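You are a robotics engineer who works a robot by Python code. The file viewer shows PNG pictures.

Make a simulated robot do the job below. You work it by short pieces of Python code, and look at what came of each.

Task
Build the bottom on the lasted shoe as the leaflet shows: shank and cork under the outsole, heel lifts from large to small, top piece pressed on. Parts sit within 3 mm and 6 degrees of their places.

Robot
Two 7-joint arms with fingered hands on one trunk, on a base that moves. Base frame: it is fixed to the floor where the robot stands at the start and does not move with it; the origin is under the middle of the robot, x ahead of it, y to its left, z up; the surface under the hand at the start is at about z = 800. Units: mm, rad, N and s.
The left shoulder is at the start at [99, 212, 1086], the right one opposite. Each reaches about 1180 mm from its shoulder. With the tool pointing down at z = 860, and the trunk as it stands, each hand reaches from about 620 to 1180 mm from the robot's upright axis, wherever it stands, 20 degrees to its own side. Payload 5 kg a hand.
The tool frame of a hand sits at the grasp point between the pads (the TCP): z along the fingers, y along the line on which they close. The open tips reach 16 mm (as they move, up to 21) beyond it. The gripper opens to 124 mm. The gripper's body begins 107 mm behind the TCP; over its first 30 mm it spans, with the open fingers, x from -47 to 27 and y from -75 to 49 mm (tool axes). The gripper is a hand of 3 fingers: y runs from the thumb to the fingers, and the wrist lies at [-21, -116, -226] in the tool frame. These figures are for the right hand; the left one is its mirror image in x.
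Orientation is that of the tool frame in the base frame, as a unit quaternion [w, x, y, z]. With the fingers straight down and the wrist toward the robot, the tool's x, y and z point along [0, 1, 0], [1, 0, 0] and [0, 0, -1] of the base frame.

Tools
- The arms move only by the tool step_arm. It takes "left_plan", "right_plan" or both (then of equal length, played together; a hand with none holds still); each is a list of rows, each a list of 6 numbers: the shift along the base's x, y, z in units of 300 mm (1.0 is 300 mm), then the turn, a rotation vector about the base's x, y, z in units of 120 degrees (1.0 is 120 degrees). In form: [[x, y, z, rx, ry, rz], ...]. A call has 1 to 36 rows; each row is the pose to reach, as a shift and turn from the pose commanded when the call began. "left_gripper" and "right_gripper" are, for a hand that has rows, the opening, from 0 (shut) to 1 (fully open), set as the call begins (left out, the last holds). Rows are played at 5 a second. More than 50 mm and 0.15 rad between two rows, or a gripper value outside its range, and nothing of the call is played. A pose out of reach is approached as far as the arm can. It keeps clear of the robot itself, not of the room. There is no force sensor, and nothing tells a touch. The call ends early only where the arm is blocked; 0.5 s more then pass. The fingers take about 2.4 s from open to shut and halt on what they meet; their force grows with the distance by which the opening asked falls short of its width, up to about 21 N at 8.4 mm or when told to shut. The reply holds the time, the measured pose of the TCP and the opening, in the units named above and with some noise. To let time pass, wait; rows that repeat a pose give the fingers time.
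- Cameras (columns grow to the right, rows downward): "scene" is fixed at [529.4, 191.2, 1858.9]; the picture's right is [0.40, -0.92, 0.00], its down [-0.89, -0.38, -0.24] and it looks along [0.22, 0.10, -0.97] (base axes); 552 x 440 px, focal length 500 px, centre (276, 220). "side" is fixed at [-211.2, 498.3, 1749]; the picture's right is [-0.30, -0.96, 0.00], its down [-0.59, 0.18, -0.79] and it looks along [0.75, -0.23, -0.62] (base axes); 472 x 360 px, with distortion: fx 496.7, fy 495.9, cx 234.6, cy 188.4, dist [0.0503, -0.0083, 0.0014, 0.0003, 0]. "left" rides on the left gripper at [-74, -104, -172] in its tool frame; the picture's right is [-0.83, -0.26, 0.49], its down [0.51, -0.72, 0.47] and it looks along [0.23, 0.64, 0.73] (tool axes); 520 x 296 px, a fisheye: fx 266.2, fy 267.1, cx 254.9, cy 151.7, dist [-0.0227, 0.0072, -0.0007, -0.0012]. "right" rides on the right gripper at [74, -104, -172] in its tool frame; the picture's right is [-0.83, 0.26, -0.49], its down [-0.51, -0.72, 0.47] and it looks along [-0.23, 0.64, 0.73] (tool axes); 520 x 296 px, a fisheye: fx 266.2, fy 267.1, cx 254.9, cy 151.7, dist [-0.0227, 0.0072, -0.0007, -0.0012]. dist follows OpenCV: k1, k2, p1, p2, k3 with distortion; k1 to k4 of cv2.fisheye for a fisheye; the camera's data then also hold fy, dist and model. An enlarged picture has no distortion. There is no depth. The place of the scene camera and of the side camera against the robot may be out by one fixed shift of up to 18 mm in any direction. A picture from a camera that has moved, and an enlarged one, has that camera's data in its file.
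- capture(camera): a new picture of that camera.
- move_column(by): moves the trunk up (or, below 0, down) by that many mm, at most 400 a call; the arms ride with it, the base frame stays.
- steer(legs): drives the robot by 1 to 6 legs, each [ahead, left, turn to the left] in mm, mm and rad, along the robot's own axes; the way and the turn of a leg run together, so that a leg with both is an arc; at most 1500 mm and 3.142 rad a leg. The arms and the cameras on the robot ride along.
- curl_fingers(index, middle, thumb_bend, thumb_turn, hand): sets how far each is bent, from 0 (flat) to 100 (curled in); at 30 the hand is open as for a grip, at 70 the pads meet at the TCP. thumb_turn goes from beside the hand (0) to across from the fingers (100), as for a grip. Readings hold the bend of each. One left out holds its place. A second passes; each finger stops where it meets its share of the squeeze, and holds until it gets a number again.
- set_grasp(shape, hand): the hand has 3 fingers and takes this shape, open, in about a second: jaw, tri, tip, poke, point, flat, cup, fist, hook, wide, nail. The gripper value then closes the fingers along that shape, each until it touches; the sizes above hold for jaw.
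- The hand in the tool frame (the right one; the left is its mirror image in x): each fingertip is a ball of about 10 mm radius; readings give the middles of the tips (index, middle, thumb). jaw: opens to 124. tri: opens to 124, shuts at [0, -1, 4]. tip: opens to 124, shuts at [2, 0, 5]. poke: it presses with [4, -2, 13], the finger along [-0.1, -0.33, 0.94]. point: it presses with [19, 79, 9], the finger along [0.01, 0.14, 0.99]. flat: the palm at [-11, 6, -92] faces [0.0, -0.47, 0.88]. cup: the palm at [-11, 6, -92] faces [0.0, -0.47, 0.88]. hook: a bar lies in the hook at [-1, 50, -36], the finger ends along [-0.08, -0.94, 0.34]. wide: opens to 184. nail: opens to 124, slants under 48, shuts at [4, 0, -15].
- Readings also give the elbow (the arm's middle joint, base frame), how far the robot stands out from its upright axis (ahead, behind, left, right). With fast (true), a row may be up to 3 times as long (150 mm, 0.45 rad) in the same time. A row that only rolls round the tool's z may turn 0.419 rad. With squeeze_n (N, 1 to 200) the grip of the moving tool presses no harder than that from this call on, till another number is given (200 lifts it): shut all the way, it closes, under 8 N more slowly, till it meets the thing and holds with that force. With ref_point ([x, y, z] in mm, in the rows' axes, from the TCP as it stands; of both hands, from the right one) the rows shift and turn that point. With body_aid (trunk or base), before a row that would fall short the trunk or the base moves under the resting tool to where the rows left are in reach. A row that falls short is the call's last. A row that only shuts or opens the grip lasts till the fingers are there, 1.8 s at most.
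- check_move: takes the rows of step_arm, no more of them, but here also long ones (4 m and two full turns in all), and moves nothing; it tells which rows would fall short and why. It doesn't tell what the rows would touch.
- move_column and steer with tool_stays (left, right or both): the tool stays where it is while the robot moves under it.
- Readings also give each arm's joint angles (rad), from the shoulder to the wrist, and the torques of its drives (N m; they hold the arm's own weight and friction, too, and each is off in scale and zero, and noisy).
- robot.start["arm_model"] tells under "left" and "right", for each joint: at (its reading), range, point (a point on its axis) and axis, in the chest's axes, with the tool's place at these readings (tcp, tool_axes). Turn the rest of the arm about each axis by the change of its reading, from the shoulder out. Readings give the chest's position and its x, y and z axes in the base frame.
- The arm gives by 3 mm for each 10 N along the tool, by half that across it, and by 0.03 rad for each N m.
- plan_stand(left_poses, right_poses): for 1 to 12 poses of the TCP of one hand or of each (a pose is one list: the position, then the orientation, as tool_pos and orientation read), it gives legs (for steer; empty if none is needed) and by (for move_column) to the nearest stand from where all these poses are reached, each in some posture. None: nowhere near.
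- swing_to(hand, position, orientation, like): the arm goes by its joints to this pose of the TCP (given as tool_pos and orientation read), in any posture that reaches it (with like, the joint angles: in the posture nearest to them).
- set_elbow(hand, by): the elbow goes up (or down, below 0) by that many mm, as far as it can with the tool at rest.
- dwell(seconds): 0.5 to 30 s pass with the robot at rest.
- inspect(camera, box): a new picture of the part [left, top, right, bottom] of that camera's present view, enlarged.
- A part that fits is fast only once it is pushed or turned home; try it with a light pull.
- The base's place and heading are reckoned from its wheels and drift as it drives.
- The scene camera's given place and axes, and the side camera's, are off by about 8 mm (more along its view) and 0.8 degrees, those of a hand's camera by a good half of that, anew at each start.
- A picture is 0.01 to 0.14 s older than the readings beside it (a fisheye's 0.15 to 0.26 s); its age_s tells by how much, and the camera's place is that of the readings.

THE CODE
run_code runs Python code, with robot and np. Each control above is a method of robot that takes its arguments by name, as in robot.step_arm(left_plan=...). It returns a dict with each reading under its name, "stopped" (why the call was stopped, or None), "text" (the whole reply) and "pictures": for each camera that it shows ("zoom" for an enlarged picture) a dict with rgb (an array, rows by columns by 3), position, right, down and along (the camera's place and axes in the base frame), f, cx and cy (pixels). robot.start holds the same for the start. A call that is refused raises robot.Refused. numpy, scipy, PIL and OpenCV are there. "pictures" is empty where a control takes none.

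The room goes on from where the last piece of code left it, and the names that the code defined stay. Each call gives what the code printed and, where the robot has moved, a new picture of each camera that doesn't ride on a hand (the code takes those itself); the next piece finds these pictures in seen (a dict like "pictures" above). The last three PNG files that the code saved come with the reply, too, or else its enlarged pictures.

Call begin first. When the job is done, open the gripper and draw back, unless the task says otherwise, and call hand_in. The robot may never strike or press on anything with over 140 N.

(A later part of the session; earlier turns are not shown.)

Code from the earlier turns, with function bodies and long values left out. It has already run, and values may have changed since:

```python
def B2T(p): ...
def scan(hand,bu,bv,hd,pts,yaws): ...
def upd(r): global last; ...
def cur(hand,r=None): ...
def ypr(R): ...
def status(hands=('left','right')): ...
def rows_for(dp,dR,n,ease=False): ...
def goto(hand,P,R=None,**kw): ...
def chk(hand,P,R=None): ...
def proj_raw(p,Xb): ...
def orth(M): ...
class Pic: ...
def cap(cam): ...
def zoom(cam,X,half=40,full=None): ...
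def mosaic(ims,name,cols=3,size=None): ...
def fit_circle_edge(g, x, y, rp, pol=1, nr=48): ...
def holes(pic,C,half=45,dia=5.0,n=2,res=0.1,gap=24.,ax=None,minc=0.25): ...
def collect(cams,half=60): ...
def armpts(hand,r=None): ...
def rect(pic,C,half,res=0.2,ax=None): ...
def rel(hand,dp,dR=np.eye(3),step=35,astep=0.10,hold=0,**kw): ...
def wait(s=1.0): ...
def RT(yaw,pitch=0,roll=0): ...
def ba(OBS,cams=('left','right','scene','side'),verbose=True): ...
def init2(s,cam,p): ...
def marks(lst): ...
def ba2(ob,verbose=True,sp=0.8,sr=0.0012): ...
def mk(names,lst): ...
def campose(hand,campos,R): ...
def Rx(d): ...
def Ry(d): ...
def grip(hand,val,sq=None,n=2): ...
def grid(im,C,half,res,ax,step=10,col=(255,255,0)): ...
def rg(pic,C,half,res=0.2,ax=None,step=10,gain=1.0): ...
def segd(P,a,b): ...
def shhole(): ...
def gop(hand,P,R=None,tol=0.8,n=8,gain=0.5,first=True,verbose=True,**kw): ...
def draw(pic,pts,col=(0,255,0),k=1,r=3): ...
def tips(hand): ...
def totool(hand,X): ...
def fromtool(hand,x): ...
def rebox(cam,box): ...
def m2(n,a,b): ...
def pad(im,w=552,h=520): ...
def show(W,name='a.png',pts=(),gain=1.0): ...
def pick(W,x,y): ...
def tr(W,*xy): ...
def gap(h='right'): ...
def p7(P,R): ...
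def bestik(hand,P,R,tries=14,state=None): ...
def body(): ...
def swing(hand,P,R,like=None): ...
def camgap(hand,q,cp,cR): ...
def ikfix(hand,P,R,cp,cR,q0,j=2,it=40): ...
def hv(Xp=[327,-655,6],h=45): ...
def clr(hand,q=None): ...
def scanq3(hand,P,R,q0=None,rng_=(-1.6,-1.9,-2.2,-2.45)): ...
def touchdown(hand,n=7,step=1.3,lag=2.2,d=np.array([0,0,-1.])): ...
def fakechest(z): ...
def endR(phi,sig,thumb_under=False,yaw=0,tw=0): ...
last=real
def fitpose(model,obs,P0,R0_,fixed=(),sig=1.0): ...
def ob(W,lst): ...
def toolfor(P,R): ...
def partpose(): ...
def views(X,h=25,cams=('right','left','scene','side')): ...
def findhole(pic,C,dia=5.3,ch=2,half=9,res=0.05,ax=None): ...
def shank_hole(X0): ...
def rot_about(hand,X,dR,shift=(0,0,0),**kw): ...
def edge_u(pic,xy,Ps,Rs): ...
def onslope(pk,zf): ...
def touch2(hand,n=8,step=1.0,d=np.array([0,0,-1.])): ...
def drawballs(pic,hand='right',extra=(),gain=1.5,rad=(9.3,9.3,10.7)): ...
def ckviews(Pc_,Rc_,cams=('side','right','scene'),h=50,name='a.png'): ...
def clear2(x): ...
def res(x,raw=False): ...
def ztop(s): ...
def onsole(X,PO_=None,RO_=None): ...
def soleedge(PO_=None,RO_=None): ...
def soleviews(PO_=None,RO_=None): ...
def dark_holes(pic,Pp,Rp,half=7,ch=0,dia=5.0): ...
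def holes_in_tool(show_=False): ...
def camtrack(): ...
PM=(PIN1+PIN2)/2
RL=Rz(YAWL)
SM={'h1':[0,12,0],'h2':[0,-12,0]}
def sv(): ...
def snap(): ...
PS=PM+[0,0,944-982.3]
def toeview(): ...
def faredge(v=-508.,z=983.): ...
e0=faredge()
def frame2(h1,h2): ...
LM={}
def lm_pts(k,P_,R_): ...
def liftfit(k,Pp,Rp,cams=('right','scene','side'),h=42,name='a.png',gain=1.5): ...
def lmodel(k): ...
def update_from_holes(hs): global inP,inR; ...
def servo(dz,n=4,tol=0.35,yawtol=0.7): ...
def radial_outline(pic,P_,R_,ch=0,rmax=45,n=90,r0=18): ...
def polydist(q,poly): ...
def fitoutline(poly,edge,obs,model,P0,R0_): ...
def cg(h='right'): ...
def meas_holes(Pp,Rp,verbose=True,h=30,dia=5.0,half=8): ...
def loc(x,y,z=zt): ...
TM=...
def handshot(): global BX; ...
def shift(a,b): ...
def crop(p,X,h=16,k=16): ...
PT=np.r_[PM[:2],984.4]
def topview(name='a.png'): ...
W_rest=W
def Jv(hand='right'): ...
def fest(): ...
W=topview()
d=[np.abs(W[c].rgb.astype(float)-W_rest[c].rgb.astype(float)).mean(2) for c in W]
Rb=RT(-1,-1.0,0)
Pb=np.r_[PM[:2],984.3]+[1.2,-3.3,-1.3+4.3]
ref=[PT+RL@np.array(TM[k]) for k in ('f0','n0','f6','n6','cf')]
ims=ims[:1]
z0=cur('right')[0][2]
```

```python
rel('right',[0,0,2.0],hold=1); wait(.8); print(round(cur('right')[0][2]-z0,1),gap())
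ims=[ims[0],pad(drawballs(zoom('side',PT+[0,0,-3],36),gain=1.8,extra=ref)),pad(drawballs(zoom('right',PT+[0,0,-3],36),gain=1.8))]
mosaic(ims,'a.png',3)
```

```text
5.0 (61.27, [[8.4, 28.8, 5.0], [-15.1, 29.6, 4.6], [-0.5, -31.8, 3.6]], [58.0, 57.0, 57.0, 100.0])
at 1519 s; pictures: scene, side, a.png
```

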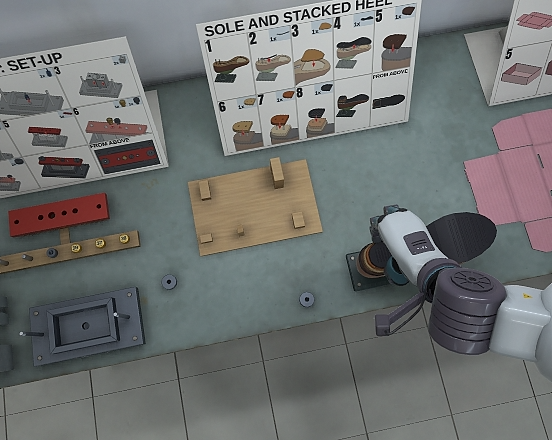

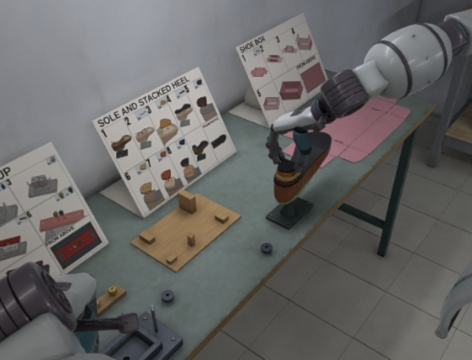

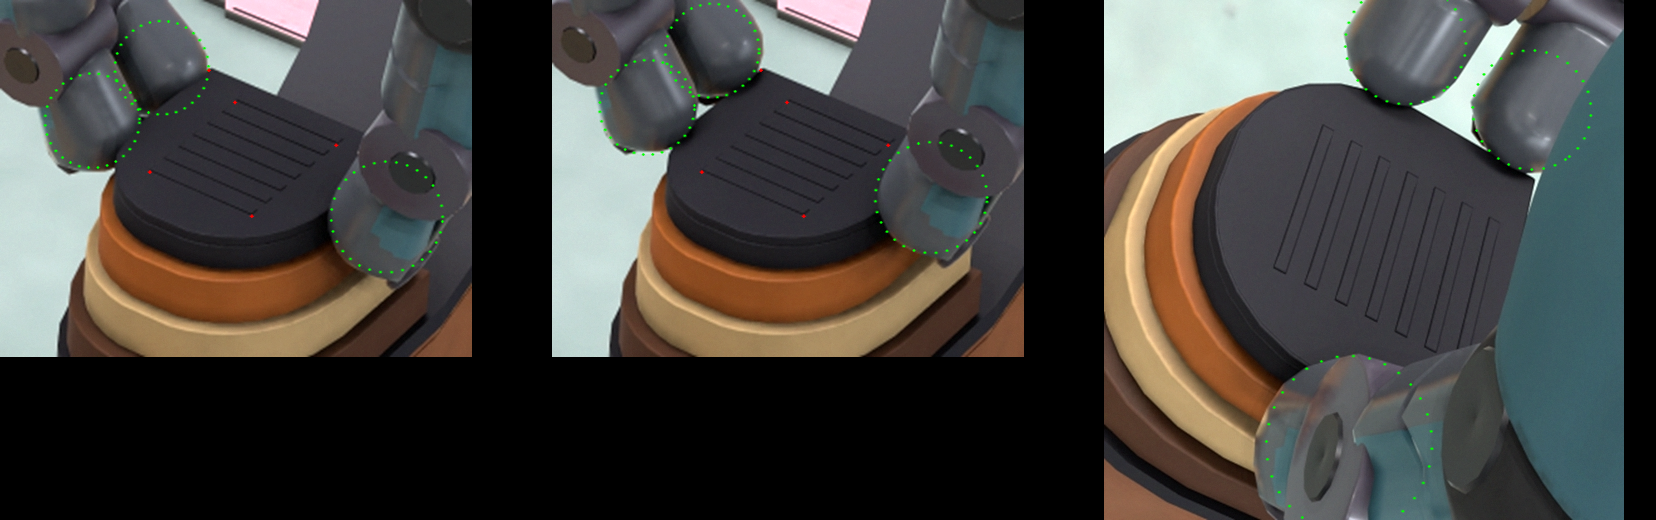

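```python
grip('right',0.6,sq=20,n=5); rel('right',[0,0,40],step=10); rel('right',[0,0,60],step=25)
goto('right',[720,-660,1120],RT(10),right_gripper=1.0); wait(1.0)
fs2=cap('scene'); fd2=cap('side')
W={'a':zoom('scene',PT+[0,0,-10],48,fs2),'b':zoom('scene',[663,-465,965],50,fs2),'c':zoom('scene',[663,-535,982],60,fs2),
   'd':zoom('side',PT+[0,0,-22],52,fd2),'e':zoom('side',[663,-500,972],75,fd2)}
r=zoom('right',[663,-470,965],125)
if r is not None: W['f']=r
show(W,gain=1.6)
show(W,'b.png',gain=1.6,pts=[PS+RL@np.array(SM[k]) for k in SM if k[0]!='h']+[PT+RL@np.array(TM[k]) for k in ('cf','cn','f0','n0')]+[np.r_[PM[:2],z]+RL@np.r_[LM[k][i],0] for k,z in (('brown',954.8),('tan',965.6),('orange',976.4)) for i in (0,1)])
print(faredge()-e0); status()
```

```text
-1.799999999998363
left P [ 540.57  329.28 1122.6 ] ypr [-39.83   0.08   0.08] open 0.0 elbow [  36.54  502.42 1282.1 ] q [ 1.18  1.75 -0.49  1.93  2.05 -1.11 -0.47]
right P [ 719.22 -658.38 1118.4 ] ypr [ 9.7  -0.02  0.26] open 118.4 elbow [ 192.63 -839.8  1287.2 ] q [ 2.62  1.29 -1.95  1.73  1.57 -1.07  0.28]
at 1527 s; pictures: scene, side, a.png, b.png
```

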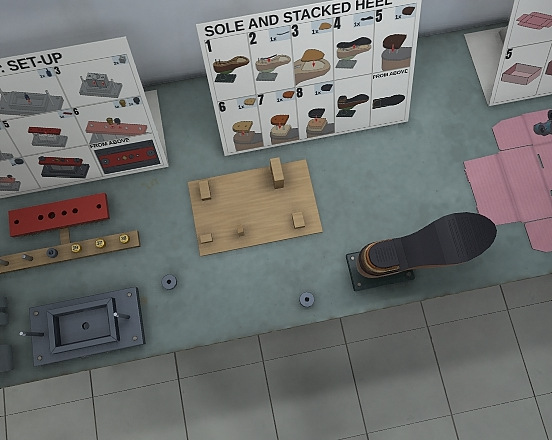

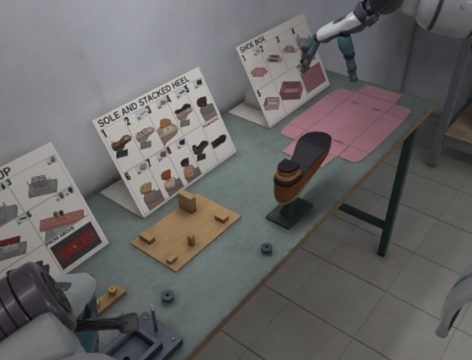

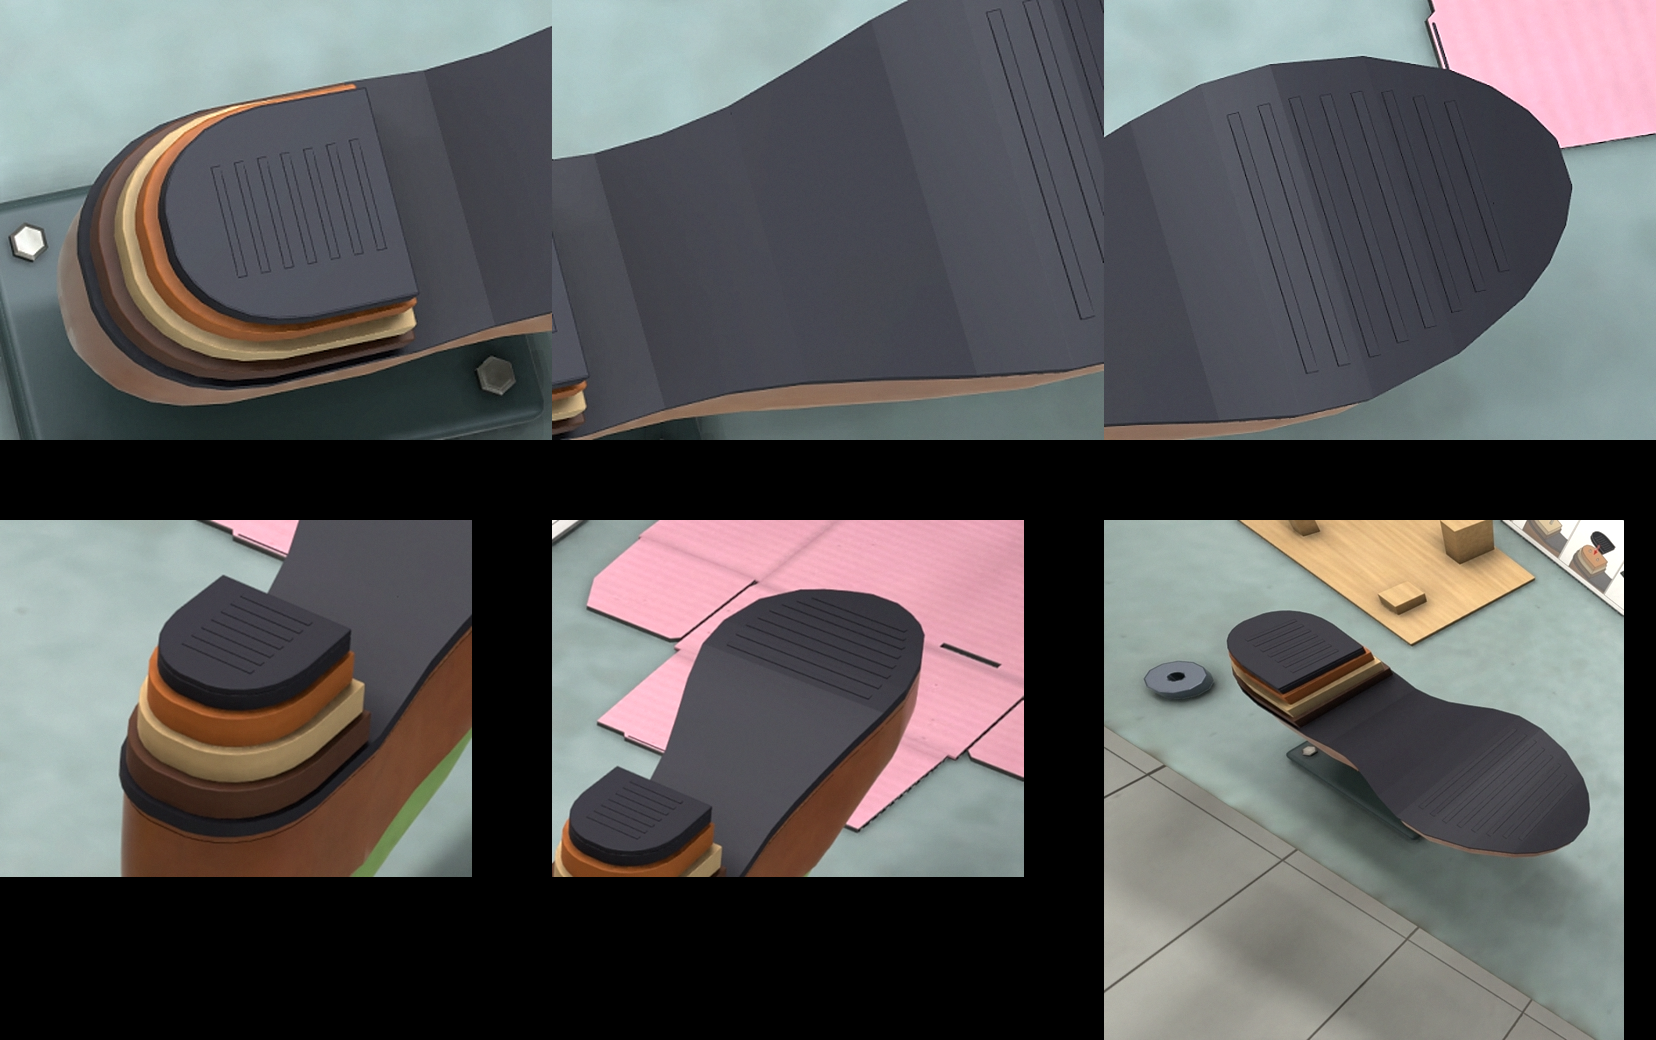

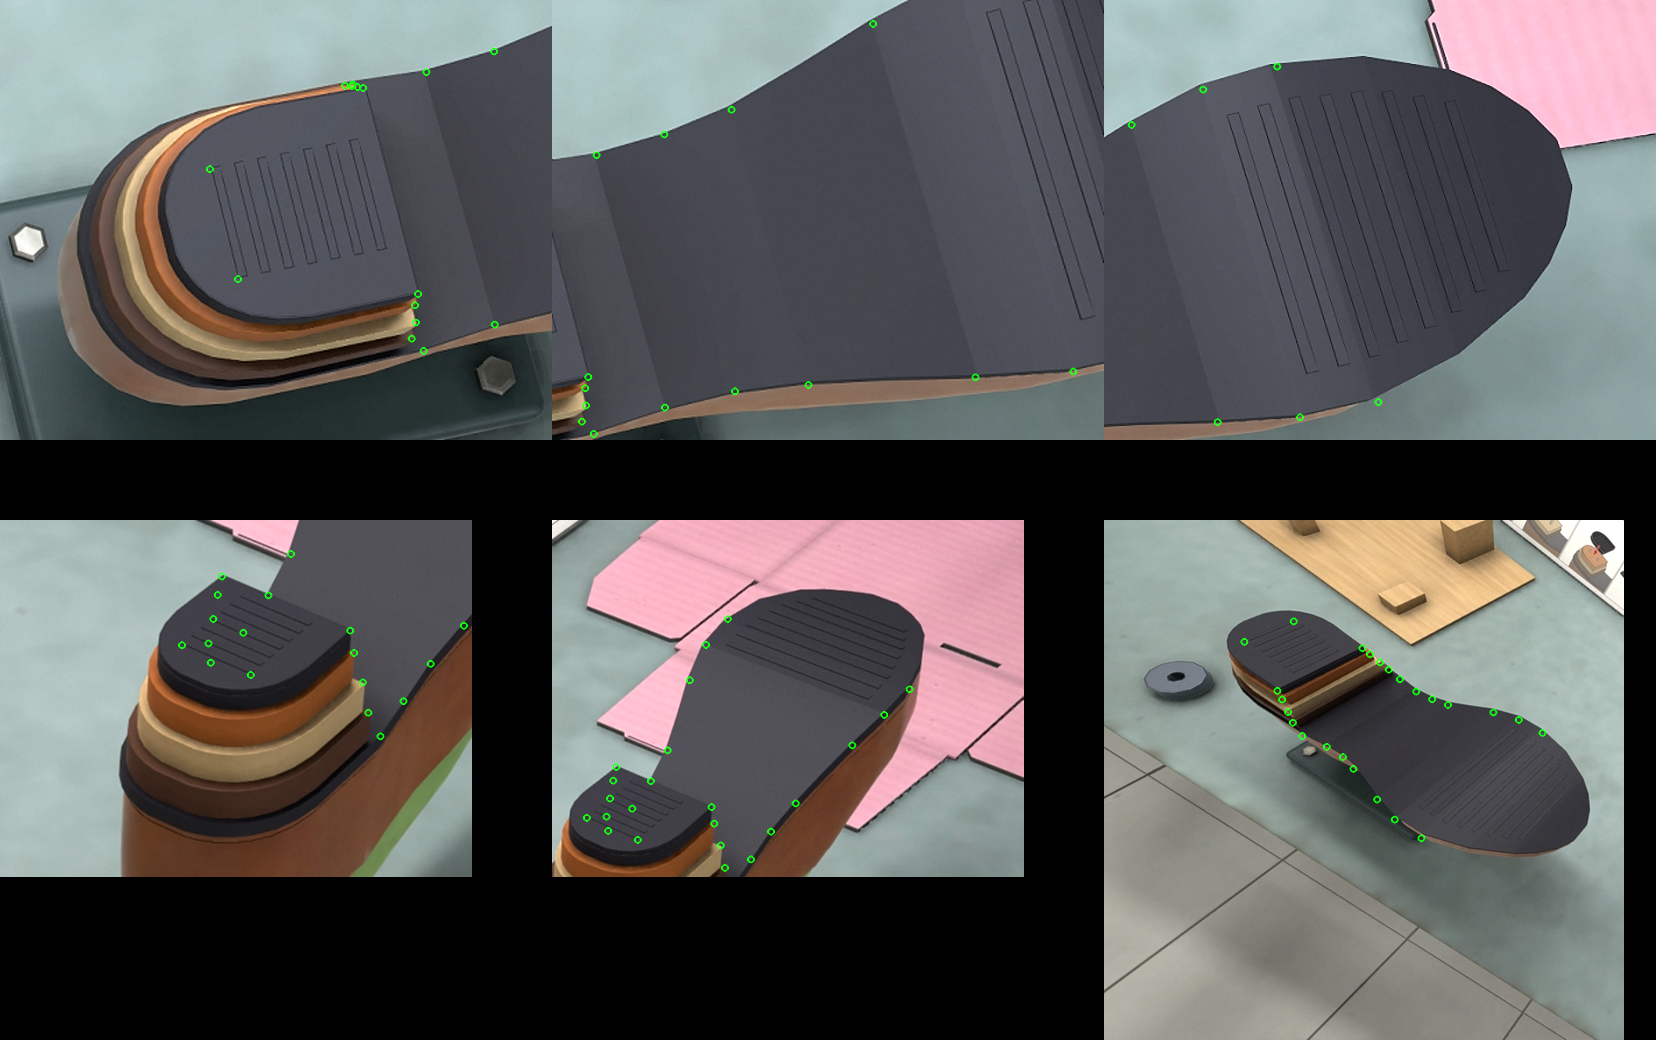

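```python
upd(robot.set_grasp(shape='jaw',hand='left')); grip('left',1.0,n=3)
goto('right',[640,-680,1150],RT(10)); wait(1.0); status()
a=robot.start['pictures']['scene']['rgb']; b=cap('scene').rgb
d=np.clip(np.abs(a.astype(float)-b.astype(float)).max(2)*3,0,255).astype(np.uint8)
mosaic([a,b,np.dstack([d]*3)],'a.png',3)
```

```text
left P [ 540.43  329.26 1122.7 ] ypr [-39.83   0.08   0.08] open 122.5 elbow [  36.54  502.42 1282.1 ] q [ 1.18  1.75 -0.49  1.93  2.05 -1.11 -0.47]
right P [ 639.9  -680.42 1152.  ] ypr [10.17  0.36 -0.03] open 118.4 elbow [ 127.78 -862.29 1255.8 ] q [ 2.68  1.44 -1.86  1.86  1.57 -1.22  0.25]
at 1531 s; pictures: scene, side, a.png
```

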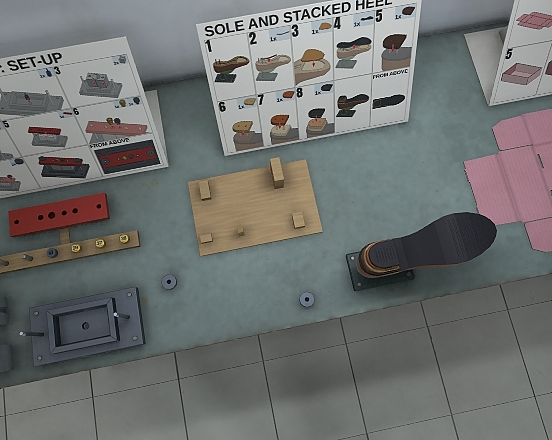

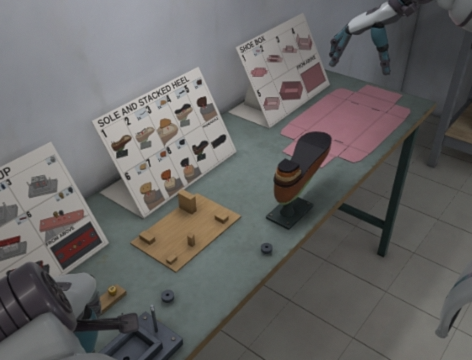

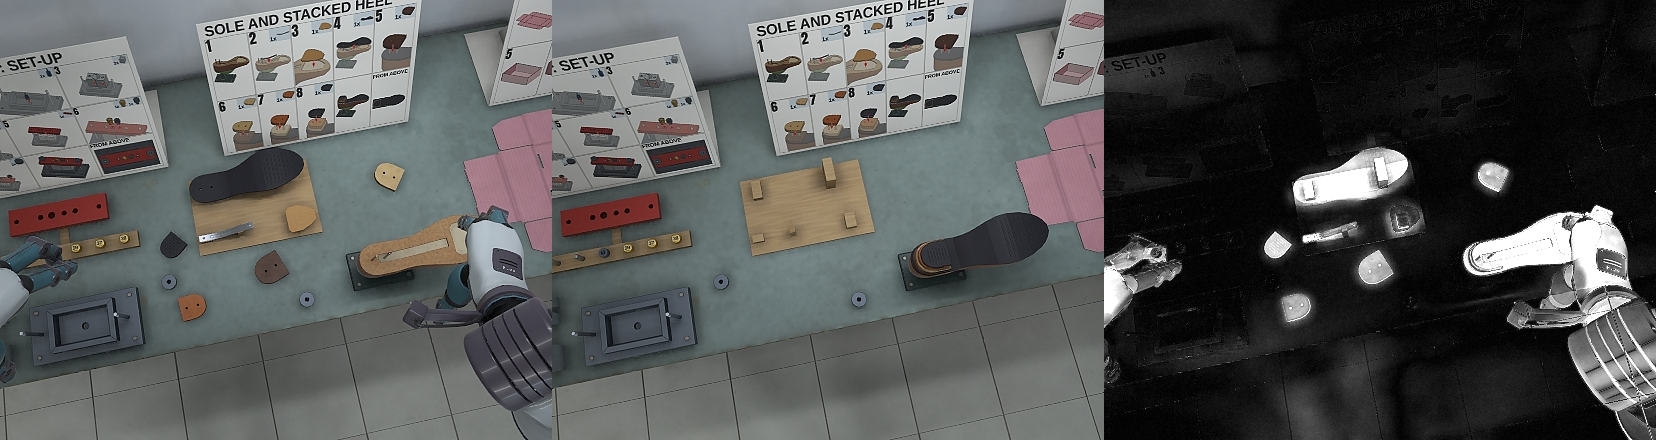

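Request:
hand_in()

```text
Handed in.
```

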